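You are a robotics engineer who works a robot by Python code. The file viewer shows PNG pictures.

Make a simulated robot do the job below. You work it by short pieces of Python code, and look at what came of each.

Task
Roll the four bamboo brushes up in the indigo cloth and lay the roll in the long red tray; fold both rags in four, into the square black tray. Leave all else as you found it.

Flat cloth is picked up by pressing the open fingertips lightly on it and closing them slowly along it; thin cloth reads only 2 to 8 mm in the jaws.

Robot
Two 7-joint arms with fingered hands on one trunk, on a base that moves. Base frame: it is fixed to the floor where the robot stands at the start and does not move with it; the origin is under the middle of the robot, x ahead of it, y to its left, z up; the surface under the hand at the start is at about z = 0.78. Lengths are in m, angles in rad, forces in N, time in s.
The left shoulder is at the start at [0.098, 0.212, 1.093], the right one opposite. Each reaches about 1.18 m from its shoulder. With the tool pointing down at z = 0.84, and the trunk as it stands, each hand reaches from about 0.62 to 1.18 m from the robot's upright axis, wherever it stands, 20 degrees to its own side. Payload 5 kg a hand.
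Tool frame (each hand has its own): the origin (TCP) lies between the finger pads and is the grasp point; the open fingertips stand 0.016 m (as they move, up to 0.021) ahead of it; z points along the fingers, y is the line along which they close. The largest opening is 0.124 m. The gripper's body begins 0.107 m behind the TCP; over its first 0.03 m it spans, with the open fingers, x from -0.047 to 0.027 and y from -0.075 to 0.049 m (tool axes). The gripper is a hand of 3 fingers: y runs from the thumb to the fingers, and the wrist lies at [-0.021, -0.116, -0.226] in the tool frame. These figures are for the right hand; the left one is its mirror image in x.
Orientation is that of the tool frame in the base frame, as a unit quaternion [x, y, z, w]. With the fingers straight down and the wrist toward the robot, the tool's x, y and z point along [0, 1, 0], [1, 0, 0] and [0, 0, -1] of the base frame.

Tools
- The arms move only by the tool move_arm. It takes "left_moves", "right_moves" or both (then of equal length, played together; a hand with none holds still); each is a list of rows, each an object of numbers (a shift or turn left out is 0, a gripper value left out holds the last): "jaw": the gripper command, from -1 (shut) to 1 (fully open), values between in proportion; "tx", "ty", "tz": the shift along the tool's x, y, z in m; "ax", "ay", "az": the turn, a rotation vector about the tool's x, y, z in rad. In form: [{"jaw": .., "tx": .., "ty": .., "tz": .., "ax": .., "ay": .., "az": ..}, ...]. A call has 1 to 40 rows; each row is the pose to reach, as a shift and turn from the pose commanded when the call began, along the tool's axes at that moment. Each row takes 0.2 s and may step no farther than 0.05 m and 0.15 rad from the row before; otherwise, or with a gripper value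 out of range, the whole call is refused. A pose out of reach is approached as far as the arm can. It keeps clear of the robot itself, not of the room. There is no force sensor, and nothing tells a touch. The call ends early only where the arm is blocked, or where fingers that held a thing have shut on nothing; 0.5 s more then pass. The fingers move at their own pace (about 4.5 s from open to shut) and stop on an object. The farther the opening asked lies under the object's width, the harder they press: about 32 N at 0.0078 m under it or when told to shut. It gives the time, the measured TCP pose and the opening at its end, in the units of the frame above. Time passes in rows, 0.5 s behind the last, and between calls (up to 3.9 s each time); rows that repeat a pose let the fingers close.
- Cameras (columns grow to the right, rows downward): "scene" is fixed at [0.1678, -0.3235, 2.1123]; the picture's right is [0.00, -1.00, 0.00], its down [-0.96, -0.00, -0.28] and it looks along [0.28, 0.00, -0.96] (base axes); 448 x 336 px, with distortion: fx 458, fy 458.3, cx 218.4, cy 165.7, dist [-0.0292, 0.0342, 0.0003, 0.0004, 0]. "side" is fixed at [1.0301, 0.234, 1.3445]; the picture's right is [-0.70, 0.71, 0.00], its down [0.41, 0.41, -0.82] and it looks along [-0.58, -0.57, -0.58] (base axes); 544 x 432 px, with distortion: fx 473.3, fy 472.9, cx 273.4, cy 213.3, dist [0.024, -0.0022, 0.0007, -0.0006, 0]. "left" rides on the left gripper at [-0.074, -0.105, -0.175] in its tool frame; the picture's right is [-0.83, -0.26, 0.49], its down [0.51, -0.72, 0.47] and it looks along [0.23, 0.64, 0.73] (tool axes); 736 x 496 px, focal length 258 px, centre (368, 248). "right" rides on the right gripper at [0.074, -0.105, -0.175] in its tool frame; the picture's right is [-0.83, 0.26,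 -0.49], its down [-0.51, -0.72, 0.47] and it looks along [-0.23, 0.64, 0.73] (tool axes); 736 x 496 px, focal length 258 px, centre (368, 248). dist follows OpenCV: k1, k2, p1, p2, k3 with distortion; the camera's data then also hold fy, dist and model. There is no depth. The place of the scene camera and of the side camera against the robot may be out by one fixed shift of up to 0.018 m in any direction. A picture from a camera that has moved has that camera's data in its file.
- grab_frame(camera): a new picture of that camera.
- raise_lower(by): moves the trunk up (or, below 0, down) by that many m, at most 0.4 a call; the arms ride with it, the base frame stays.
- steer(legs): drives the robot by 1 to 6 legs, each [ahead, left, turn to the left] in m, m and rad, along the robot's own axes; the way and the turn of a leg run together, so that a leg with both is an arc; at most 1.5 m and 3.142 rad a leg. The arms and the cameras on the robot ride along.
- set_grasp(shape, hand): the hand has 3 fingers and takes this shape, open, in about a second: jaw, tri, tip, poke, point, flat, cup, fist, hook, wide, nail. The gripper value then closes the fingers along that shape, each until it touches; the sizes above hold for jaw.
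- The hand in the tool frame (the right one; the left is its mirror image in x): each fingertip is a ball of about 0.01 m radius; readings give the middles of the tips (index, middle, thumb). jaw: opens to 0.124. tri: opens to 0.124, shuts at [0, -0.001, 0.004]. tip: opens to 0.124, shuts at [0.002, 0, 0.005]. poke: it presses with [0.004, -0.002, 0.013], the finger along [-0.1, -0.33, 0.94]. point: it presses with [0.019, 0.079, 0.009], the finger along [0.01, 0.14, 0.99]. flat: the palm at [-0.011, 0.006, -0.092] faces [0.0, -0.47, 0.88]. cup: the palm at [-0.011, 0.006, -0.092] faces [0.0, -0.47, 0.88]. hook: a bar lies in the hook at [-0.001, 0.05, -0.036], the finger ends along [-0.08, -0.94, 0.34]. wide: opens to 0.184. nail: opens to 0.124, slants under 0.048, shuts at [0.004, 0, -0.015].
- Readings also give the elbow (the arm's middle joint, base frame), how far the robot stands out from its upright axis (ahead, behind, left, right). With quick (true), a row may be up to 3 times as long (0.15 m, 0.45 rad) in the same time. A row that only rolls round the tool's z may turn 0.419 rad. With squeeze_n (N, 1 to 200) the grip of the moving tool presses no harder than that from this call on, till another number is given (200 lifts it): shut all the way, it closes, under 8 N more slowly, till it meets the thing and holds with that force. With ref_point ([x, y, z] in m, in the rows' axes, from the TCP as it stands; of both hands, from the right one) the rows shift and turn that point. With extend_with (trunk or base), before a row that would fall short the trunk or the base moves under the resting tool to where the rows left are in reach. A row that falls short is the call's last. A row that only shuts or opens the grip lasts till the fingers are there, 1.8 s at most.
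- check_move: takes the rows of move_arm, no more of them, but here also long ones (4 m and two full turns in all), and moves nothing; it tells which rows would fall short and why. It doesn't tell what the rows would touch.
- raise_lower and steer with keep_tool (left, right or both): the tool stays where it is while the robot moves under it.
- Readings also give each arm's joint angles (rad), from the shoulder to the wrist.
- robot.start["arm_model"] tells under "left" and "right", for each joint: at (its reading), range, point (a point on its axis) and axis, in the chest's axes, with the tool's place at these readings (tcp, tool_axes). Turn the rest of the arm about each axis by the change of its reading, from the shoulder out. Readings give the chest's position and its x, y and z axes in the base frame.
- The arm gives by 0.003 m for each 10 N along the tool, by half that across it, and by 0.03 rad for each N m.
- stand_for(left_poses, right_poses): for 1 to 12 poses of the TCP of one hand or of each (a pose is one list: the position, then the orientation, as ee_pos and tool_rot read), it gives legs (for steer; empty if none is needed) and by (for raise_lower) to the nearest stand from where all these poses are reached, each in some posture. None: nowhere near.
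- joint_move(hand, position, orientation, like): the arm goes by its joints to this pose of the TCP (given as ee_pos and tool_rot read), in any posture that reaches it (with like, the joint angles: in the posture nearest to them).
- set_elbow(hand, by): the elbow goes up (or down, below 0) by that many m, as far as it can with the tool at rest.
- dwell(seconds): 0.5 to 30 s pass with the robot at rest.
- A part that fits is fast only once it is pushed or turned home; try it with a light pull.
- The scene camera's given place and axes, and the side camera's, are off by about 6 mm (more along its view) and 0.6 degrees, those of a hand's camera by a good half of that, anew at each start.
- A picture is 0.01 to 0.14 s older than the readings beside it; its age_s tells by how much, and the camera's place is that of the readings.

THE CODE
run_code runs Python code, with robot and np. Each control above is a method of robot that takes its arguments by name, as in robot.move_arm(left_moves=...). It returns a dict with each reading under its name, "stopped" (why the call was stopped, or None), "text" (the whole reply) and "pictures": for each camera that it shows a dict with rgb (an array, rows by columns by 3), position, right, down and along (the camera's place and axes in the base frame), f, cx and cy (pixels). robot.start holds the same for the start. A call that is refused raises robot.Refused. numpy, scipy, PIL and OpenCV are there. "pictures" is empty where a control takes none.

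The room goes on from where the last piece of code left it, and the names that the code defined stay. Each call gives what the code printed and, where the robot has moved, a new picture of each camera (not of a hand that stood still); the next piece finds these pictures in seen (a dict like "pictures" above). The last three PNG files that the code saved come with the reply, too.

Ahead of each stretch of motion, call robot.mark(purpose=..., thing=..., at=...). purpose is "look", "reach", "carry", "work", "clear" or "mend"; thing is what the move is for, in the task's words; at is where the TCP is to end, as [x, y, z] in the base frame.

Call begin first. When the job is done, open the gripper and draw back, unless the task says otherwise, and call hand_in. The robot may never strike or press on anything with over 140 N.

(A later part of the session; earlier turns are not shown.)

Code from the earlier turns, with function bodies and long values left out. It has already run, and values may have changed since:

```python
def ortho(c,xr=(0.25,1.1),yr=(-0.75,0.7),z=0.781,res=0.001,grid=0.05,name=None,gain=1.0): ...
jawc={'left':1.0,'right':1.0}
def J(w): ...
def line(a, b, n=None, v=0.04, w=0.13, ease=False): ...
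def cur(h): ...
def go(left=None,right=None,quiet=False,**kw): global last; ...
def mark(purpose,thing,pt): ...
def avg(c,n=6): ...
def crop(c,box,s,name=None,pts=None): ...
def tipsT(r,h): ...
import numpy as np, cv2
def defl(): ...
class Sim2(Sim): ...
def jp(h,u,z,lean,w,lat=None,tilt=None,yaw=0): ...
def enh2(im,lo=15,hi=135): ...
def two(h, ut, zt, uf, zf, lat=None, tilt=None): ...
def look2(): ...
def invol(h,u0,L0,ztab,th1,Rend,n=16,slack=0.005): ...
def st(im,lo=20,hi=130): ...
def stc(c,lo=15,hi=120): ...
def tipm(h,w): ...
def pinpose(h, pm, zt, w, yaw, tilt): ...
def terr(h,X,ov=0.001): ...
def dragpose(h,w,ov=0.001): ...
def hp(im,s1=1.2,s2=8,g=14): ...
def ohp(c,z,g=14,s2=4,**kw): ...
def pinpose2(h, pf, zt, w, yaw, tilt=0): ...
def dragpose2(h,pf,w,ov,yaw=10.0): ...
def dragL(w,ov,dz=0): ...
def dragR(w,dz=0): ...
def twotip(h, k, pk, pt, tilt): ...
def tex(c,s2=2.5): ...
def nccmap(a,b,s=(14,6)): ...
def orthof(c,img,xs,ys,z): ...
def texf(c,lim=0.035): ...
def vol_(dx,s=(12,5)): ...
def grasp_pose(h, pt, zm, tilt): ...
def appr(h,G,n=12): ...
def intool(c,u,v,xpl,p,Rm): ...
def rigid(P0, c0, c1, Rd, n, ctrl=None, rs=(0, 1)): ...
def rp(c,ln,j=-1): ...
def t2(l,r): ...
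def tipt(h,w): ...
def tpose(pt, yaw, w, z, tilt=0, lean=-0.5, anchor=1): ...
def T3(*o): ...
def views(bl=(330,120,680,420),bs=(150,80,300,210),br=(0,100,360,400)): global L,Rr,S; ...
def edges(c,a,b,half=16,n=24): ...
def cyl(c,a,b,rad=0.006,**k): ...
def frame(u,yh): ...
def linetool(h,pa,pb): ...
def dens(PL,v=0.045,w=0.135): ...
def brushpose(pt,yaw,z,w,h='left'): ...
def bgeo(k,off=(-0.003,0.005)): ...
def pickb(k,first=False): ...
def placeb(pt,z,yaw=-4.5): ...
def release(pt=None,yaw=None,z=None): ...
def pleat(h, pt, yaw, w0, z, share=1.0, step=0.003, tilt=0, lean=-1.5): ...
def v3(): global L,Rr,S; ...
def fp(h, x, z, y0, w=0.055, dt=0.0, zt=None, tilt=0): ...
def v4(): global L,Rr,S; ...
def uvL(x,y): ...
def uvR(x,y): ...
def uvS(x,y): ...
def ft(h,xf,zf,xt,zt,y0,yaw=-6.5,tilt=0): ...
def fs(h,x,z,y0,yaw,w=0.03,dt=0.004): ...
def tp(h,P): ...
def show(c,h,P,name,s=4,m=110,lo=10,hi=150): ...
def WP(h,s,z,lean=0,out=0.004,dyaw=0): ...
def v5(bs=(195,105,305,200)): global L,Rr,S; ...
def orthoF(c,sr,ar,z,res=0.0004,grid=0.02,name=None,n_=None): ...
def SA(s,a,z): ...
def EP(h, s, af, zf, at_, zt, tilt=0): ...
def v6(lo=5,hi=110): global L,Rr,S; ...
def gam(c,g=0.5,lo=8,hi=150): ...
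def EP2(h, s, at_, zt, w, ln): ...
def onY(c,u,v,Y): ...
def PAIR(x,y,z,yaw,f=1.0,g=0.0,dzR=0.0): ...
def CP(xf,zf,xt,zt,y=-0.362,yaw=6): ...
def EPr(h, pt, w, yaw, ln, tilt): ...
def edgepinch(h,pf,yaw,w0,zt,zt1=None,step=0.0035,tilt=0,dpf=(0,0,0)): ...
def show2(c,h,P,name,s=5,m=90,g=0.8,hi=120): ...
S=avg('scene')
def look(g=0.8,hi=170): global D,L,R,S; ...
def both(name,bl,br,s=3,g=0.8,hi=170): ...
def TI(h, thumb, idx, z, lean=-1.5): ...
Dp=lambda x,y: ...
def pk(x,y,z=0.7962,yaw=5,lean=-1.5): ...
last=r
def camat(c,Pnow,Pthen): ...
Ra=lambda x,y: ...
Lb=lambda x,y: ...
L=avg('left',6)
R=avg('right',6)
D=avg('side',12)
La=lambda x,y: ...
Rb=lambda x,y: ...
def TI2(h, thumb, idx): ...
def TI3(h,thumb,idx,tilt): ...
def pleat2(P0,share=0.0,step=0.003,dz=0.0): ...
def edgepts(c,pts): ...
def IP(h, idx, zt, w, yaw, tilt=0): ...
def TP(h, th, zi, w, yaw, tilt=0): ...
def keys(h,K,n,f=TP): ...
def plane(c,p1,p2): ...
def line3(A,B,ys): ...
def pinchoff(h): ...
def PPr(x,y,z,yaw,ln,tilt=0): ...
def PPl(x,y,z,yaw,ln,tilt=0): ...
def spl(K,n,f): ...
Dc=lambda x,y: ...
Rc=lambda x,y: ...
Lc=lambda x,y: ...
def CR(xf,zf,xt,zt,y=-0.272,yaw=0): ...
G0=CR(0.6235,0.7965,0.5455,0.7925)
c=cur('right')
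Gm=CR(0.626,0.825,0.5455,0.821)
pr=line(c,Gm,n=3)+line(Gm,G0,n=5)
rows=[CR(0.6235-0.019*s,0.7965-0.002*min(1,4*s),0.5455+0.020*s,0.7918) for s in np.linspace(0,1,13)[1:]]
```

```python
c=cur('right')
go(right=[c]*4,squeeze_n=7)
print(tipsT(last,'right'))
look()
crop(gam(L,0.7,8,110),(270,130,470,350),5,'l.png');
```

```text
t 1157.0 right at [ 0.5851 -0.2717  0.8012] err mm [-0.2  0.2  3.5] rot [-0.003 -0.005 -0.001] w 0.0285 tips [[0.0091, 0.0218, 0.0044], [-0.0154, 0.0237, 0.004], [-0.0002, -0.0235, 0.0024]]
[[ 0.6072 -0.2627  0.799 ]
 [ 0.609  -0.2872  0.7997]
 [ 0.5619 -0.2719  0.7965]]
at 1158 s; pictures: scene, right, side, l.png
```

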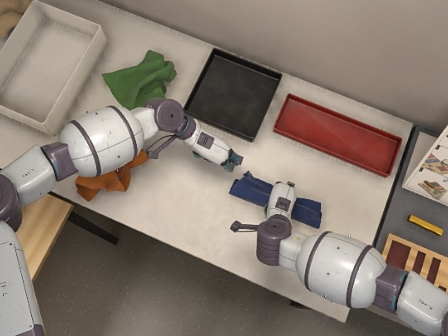

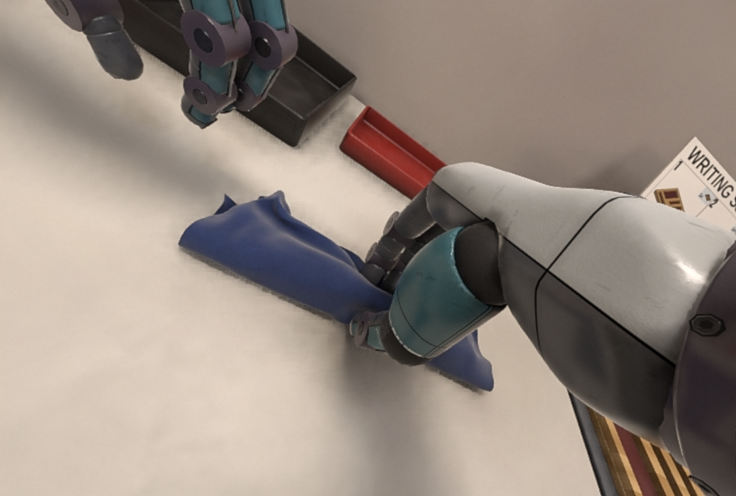

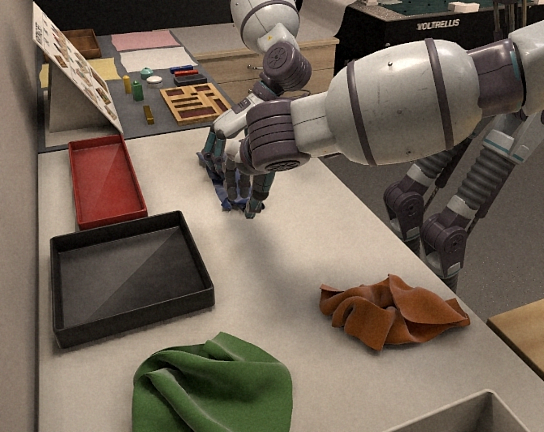

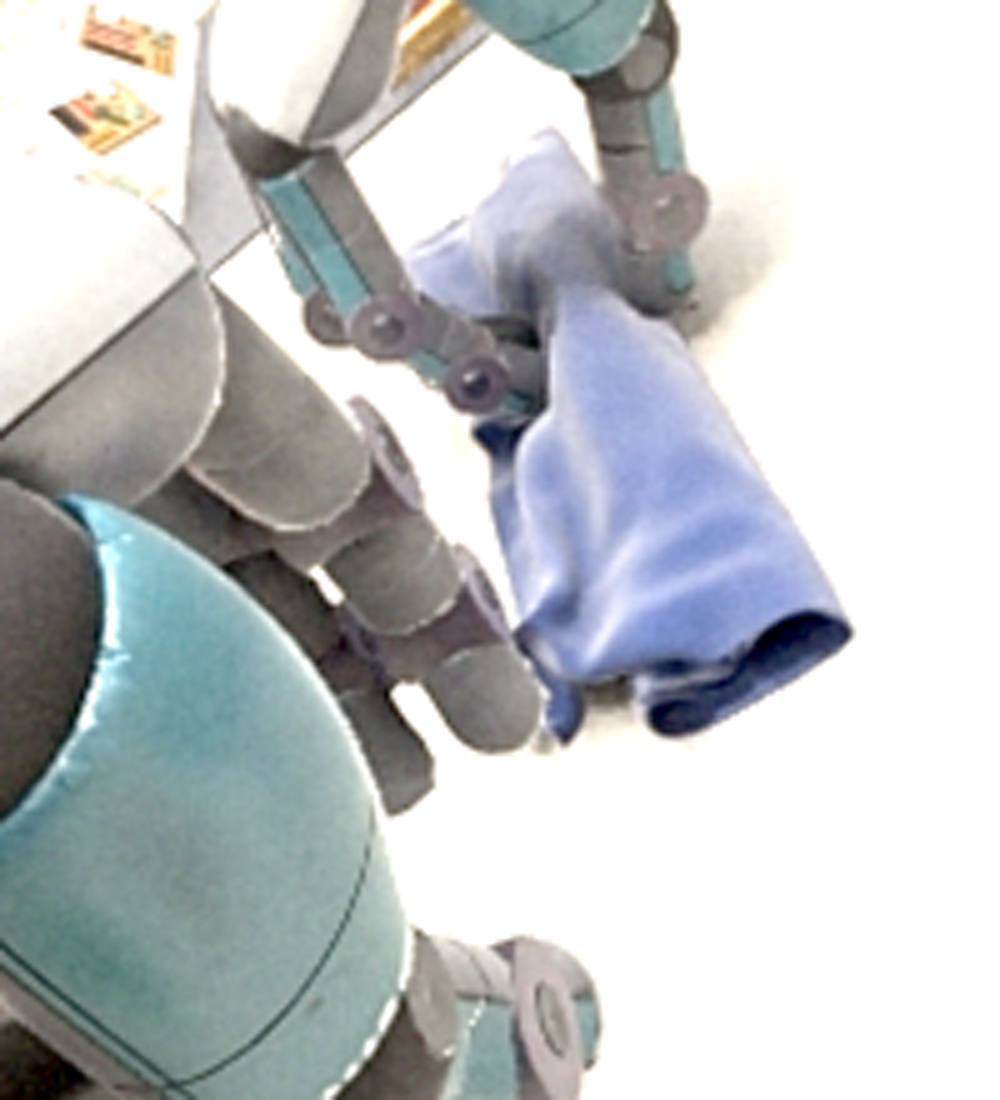

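```python
c=cur('right')
P=(c[0]+[0,0,0.035],c[1],J(0.02))
mark('carry','roll of brushes',[0.865,-0.36,0.82])
go(right=line(c,P,n=9,ease=True),squeeze_n=5)
print(tipsT(last,'right'))
look()
crop(gam(R,0.7,8,130),(50,130,540,470),3,'r.png')
crop(gam(L,0.7,8,110),(270,100,470,320),5,'l.png')
crop(gam(D,0.7,8,160),(180,115,285,220),9,'d.png');
```

```text
t 1159.9 right at [ 0.5849 -0.272   0.8328] err mm [-0.4 -0.1  0.1] rot [-0.006 -0.001 -0.001] w 0.02 tips [[0.009, 0.0186, 0.0048], [-0.0154, 0.0196, 0.0045], [0.0003, -0.0209, 0.0028]]
[[ 0.6038 -0.2631  0.8298]
 [ 0.6048 -0.2875  0.8303]
 [ 0.5643 -0.2717  0.828 ]]
at 1160 s; pictures: scene, right, side, r.png, l.png, d.png
```

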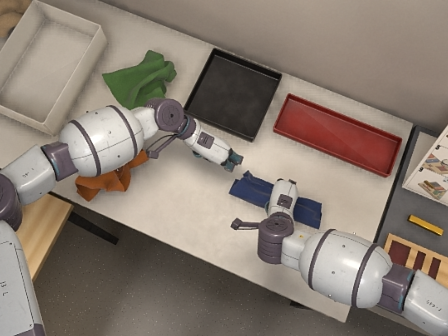

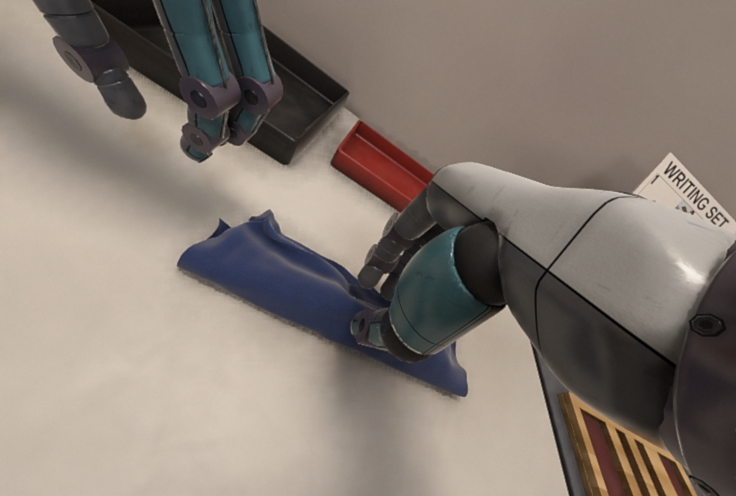

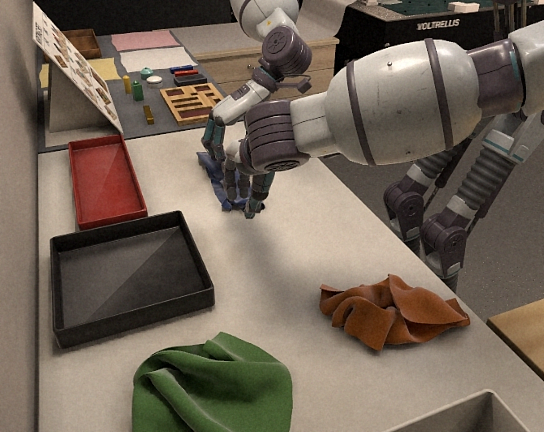

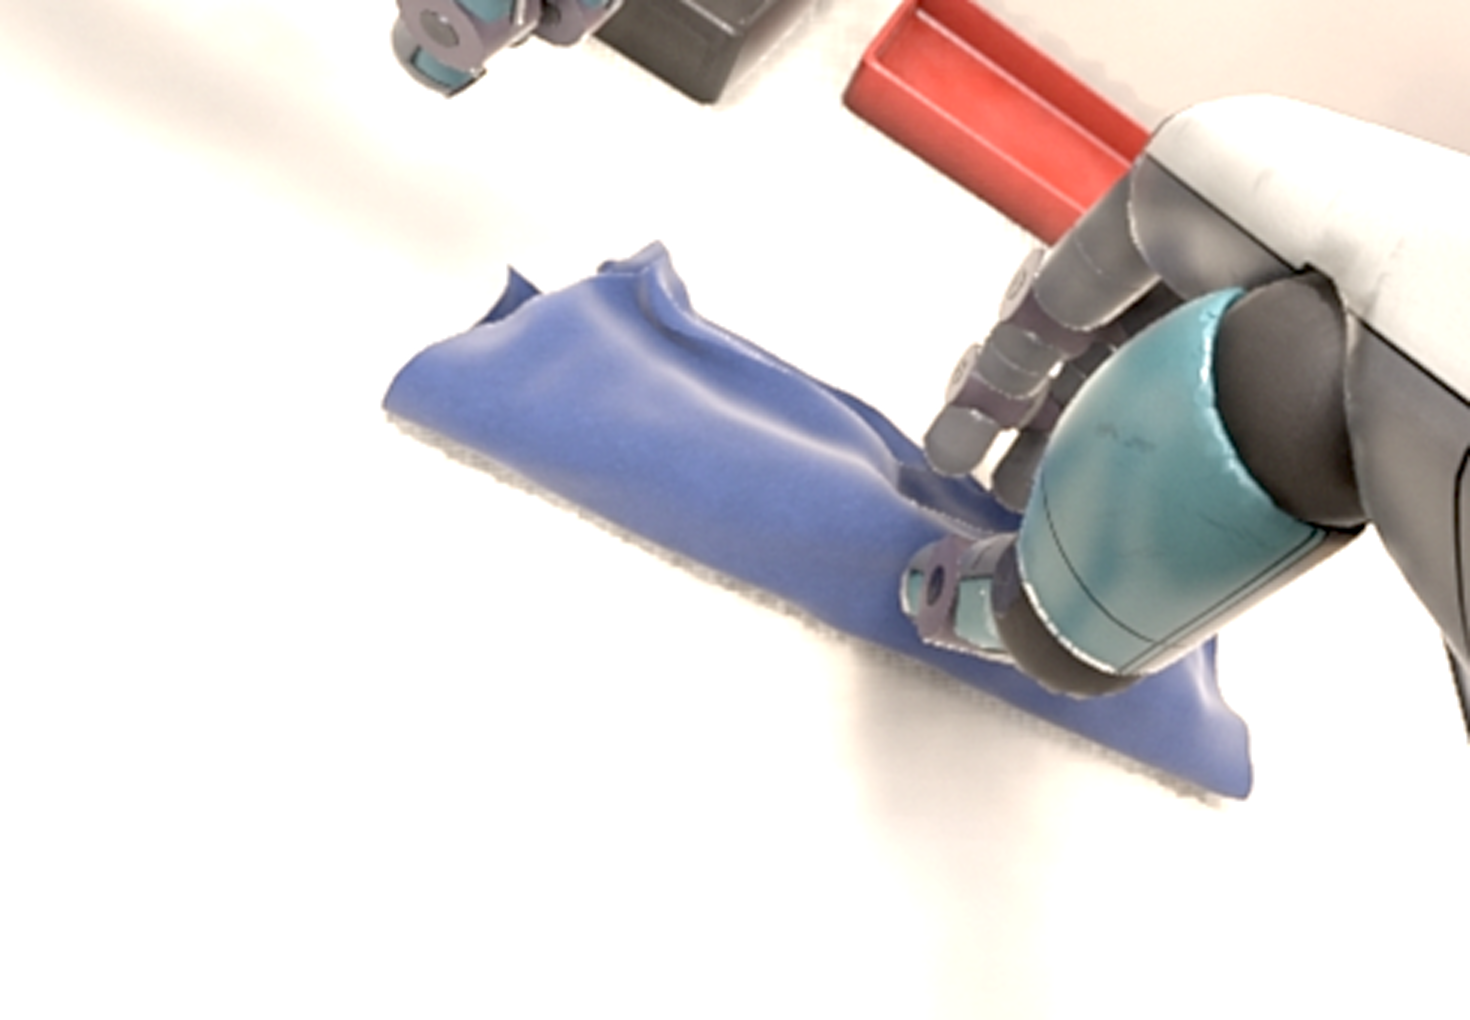

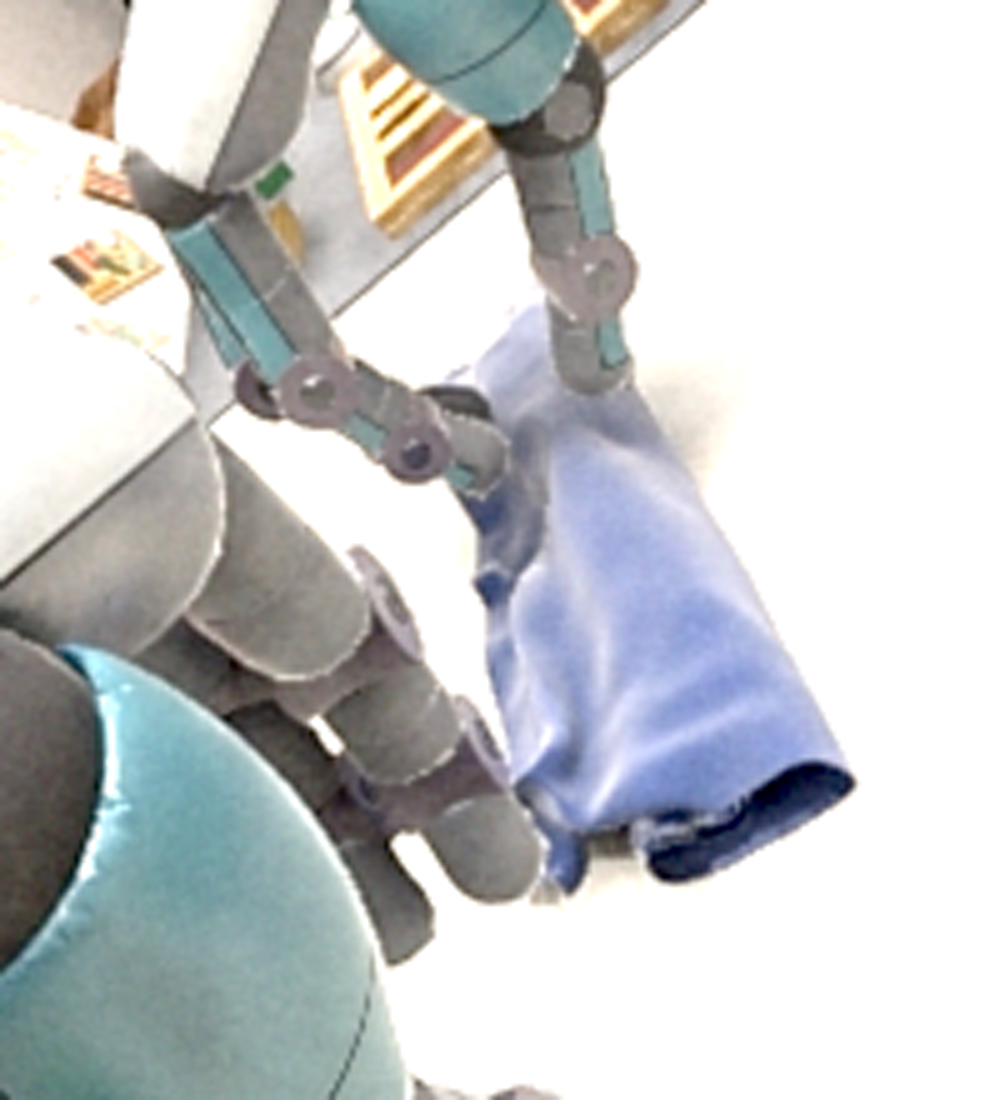

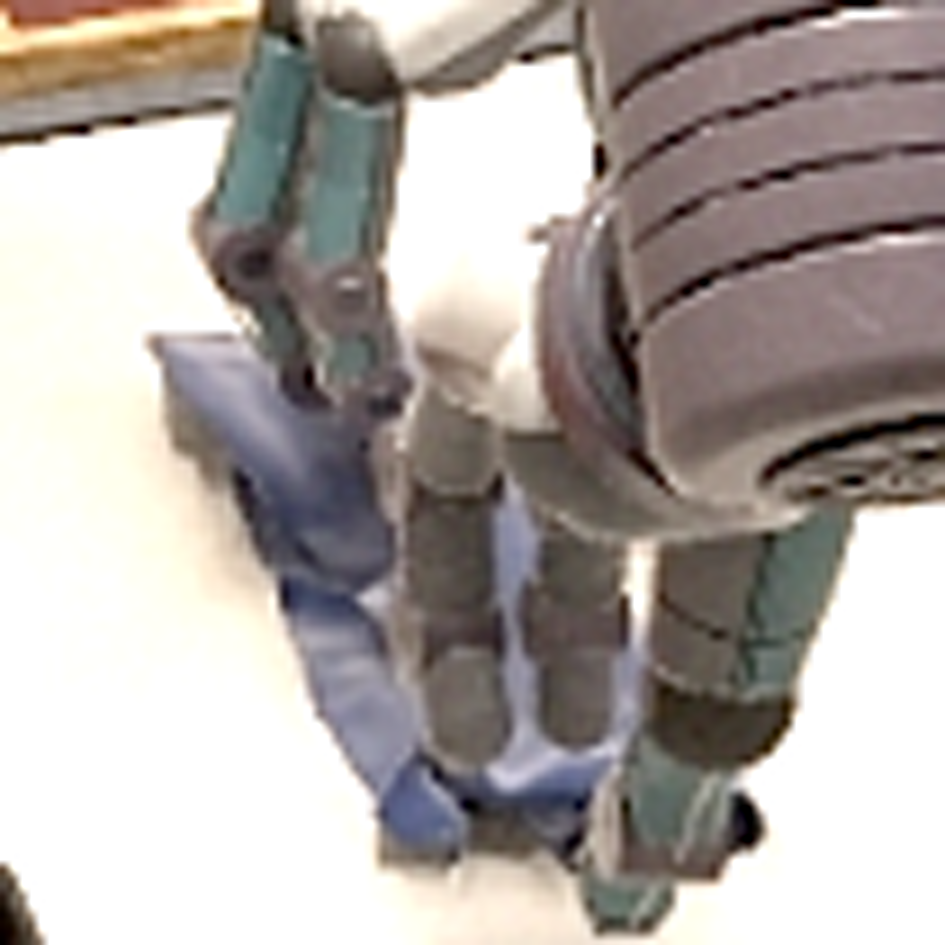

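```python
c=cur('right')
Gm=CR(0.623,0.826,0.5455,0.822)
G0=CR(0.622,0.7950,0.5455,0.7920)
mark('mend','roll of brushes',G0[0])
rows=[CR(0.622-0.018*s,0.7950-0.0015*min(1,4*s),0.5455+0.019*s,0.7915) for s in np.linspace(0,1,11)[1:]]
go(right=line(c,Gm,n=7)+line(Gm,G0,n=5)+rows+[rows[-1]]*2,squeeze_n=4)
print(tipsT(last,'right'))
L=avg('left',2)
crop(gam(L,0.7,8,110),(270,100,470,320),5,'l.png');
```

```text
t 1164.7 right at [ 0.5843 -0.272   0.7978] err mm [-0.3 -0.   0.8] rot [-0.003  0.003 -0.002] w 0.0359 tips [[0.009, 0.0254, 0.0052], [-0.0148, 0.0279, 0.0048], [0.0, -0.0261, 0.0033]]
[[ 0.61   -0.263   0.7945]
 [ 0.6124 -0.2868  0.7951]
 [ 0.5585 -0.2719  0.7926]]
at 1165 s; pictures: scene, right, side, l.png
```

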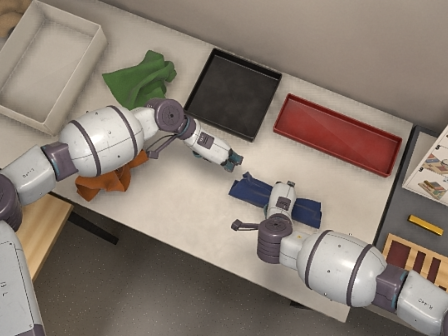

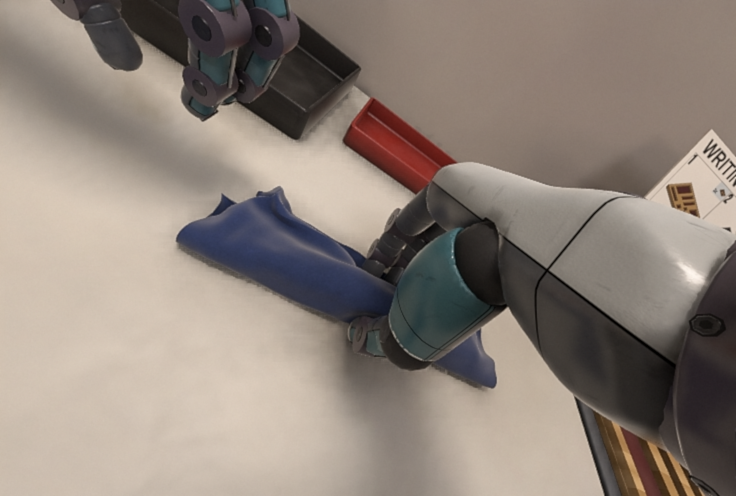

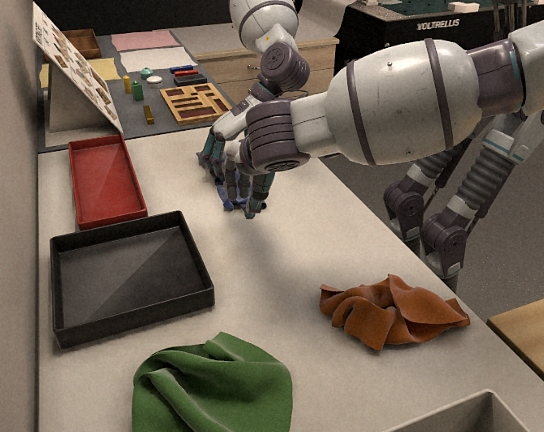

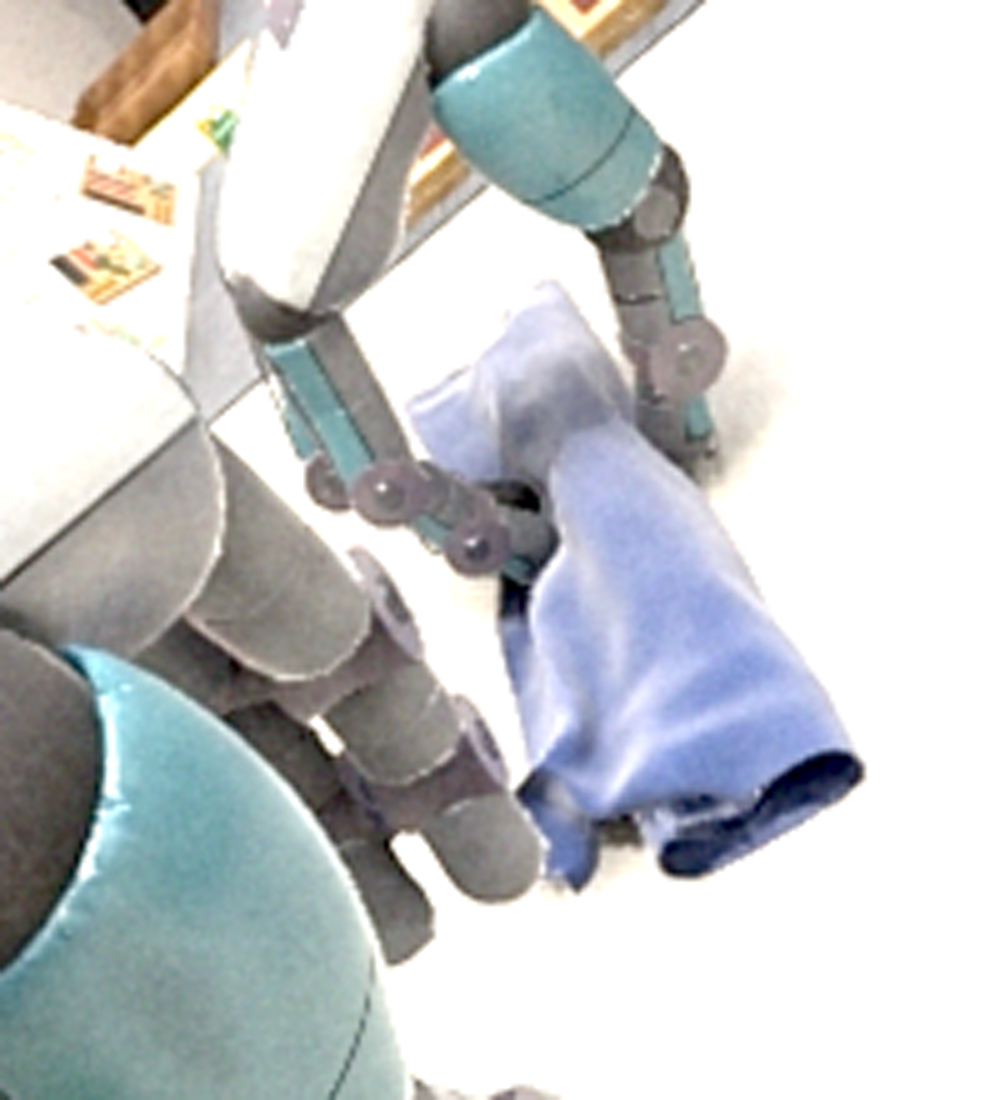

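```python
c=cur('right')
P=(c[0]+[0,0,0.022],c[1],J(0.008))
mark('carry','roll of brushes',[0.865,-0.36,0.82])
go(right=line(c,P,n=8,ease=True),squeeze_n=4)
print(tipsT(last,'right'))
L=avg('left',2);R=avg('right',2)
crop(gam(R,0.7,8,130),(50,130,540,470),3,'r.png')
crop(gam(L,0.7,8,110),(270,100,470,320),5,'l.png');
```

```text
STOPPED stopped in row 8 (right hand): the held thing left the tool; the commanded pose is now the measured one
t: 1167.8
left_ee_pos: [0.5418, -0.3199, 0.8502]
left_tool_rot: [0.976, -0.193, 0.027, 0.096]
left_width: 0.0345
left_shape: jaw
left_fingertips: [[-0.0091, 0.0274, 0.0051], [0.0154, 0.0269, 0.0047], [0.0003, -0.0279, 0.0036]]
left_joint angles: [1.684, 0.934, -1.688, 1.45, 2.323, -0.857, -1.506]
left_elbow: [0.3361, 0.14, 1.2071]
right_ee_pos: [0.4262, -0.4838, 0.8196]
right_tool_rot: [0.837, 0.546, 0.019, 0.032]
right_width: 0.012
right_shape: jaw
right_fingertips: [[0.0071, 0.0151, 0.0047], [-0.0149, 0.016, 0.0048], [0.0002, -0.0165, 0.0038]]
right_joint angles: [1.866, 0.405, -2.044, 1.857, 0.548, -1.208, 1.854]
right_elbow: [0.0929, -0.7859, 1.239]
right joints allow a turn about the tool's z of: [1.745, -1.222]
trunk travel left (down, up): [-0.483, 0.08]
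robot x, y, heading: [-0.2196, -0.2442, -0.413]
stands out: [0.79, 0.26, 0.66, 0.46]
chest position: [-0.1872, -0.2586, 1.3017]
chest axes: [[0.8501, -0.3722, -0.3725], [0.4011, 0.916, 0.0], [0.3412, -0.1494, 0.928]]
stopped in row 8 (right hand): the held thing left the tool; the commanded pose is now the measured one
t 1167.8 right at [ 0.5845 -0.2721  0.8196] err mm [0. 0. 0.] rot [0. 0. 0.] w 0.012 tips [[0.0071, 0.0151, 0.0047], [-0.0149, 0.016, 0.0048], [0.0002, -0.0165, 0.0038]]
[[ 0.6    -0.265   0.816 ]
 [ 0.6008 -0.287   0.816 ]
 [ 0.5684 -0.2718  0.8146]]
at 1168 s; pictures: scene, right, side, r.png, l.png
```

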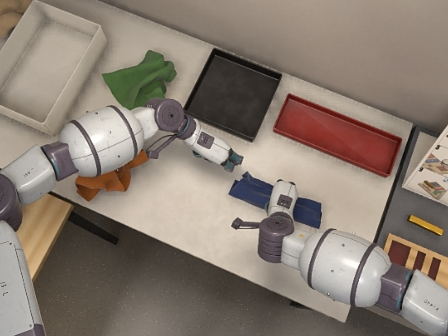

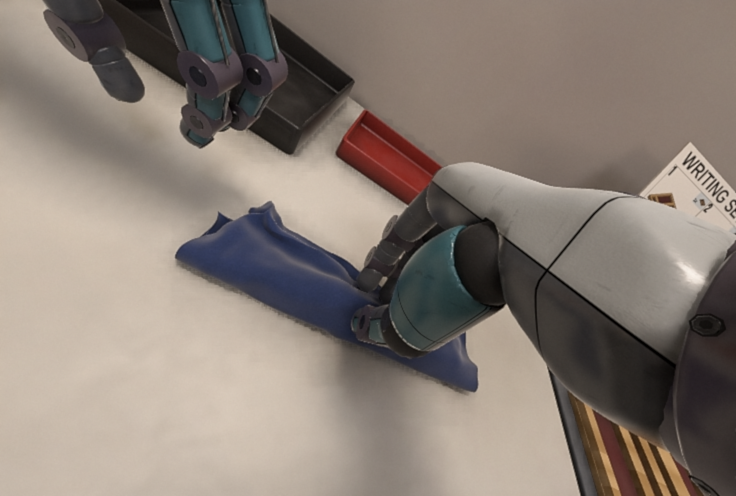

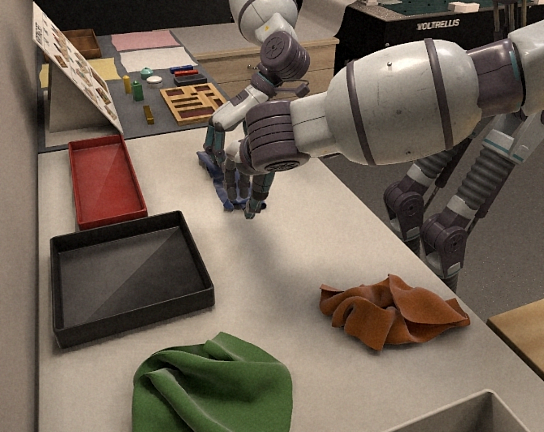

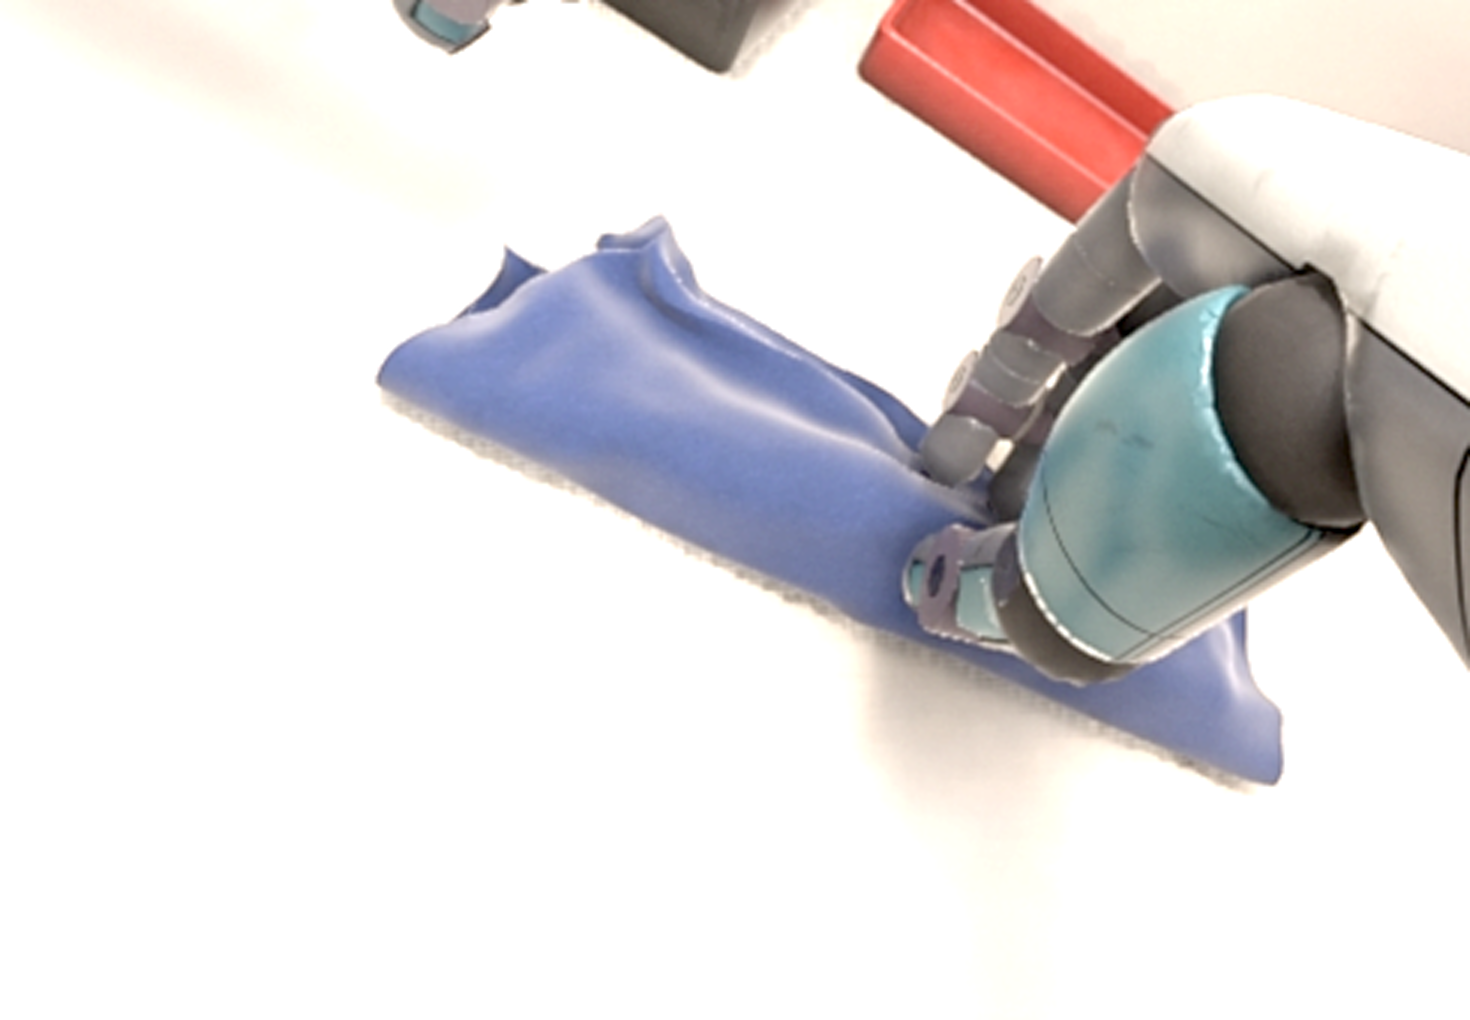

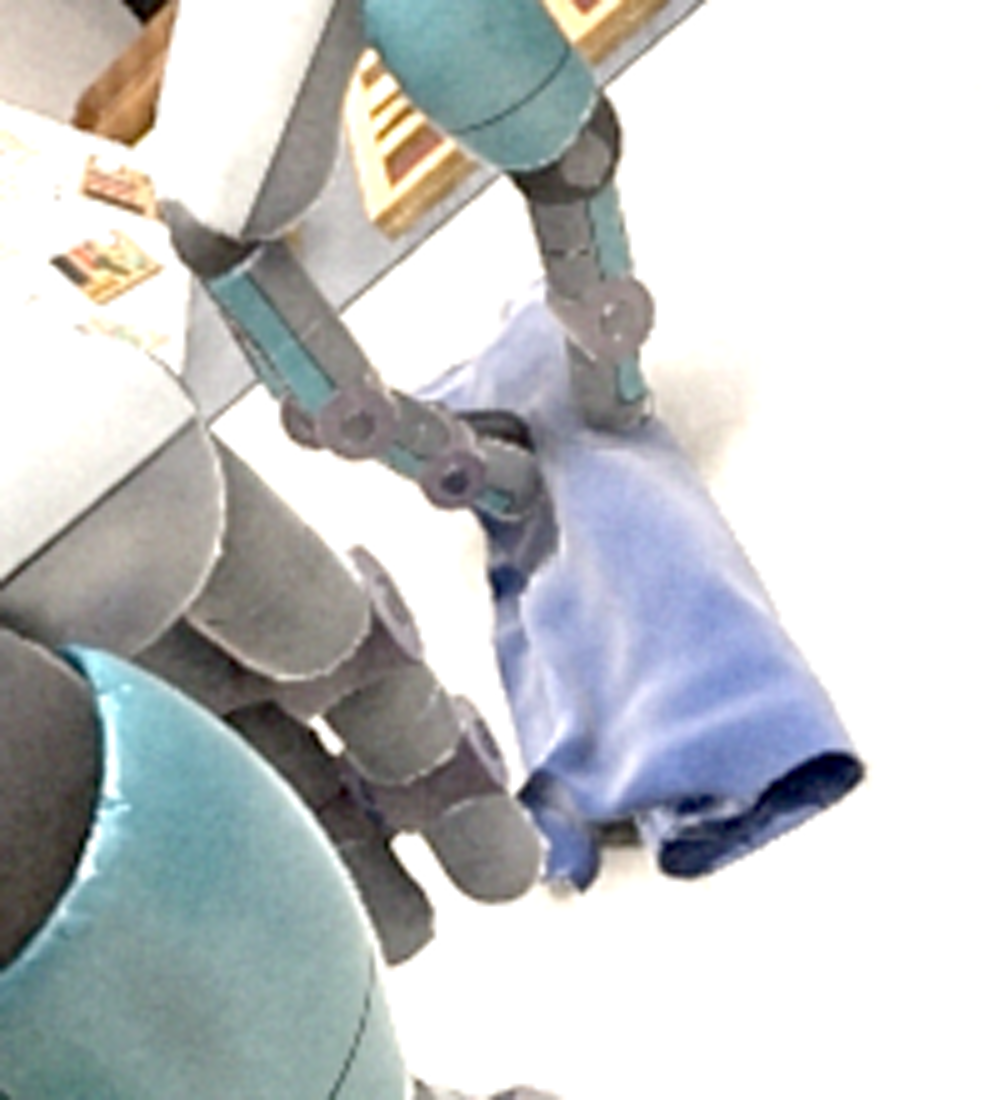

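```python
jawc['right']=J(0.012)
c=cur('right')
Gm=CR(0.621,0.820,0.5465,0.817)
G0=CR(0.621,0.7965,0.5465,0.7935)
mark('mend','roll of brushes',G0[0])
rows=[CR(0.621-0.022*s,0.7965-0.0005*s,0.5465+0.022*s,0.7935) for s in np.linspace(0,1,13)[1:]]
print((rows[-1][2]+1)/2*0.124)
go(right=line(c,Gm,n=7)+line(Gm,G0,n=5)+rows+[rows[-1]]*3,squeeze_n=5)
print(tipsT(last,'right'))
L=avg('left',2);R=avg('right',2)
crop(gam(R,0.7,8,130),(50,130,540,470),3,'r.png')
crop(gam(L,0.7,8,110),(270,100,470,320),5,'l.png');
```

```text
0.00980228749619869
t 1173.5 right at [ 0.5839 -0.2717  0.802 ] err mm [0.1 0.3 2.7] rot [ 0.002 -0.006 -0.002] w 0.0279 tips [[0.0074, 0.0215, 0.0046], [-0.0152, 0.0239, 0.0059], [0.0005, -0.0208, 0.0033]]
[[ 0.6059 -0.2643  0.8   ]
 [ 0.6083 -0.2869  0.799 ]
 [ 0.5637 -0.2711  0.7962]]
at 1174 s; pictures: scene, right, side, r.png, l.png
```

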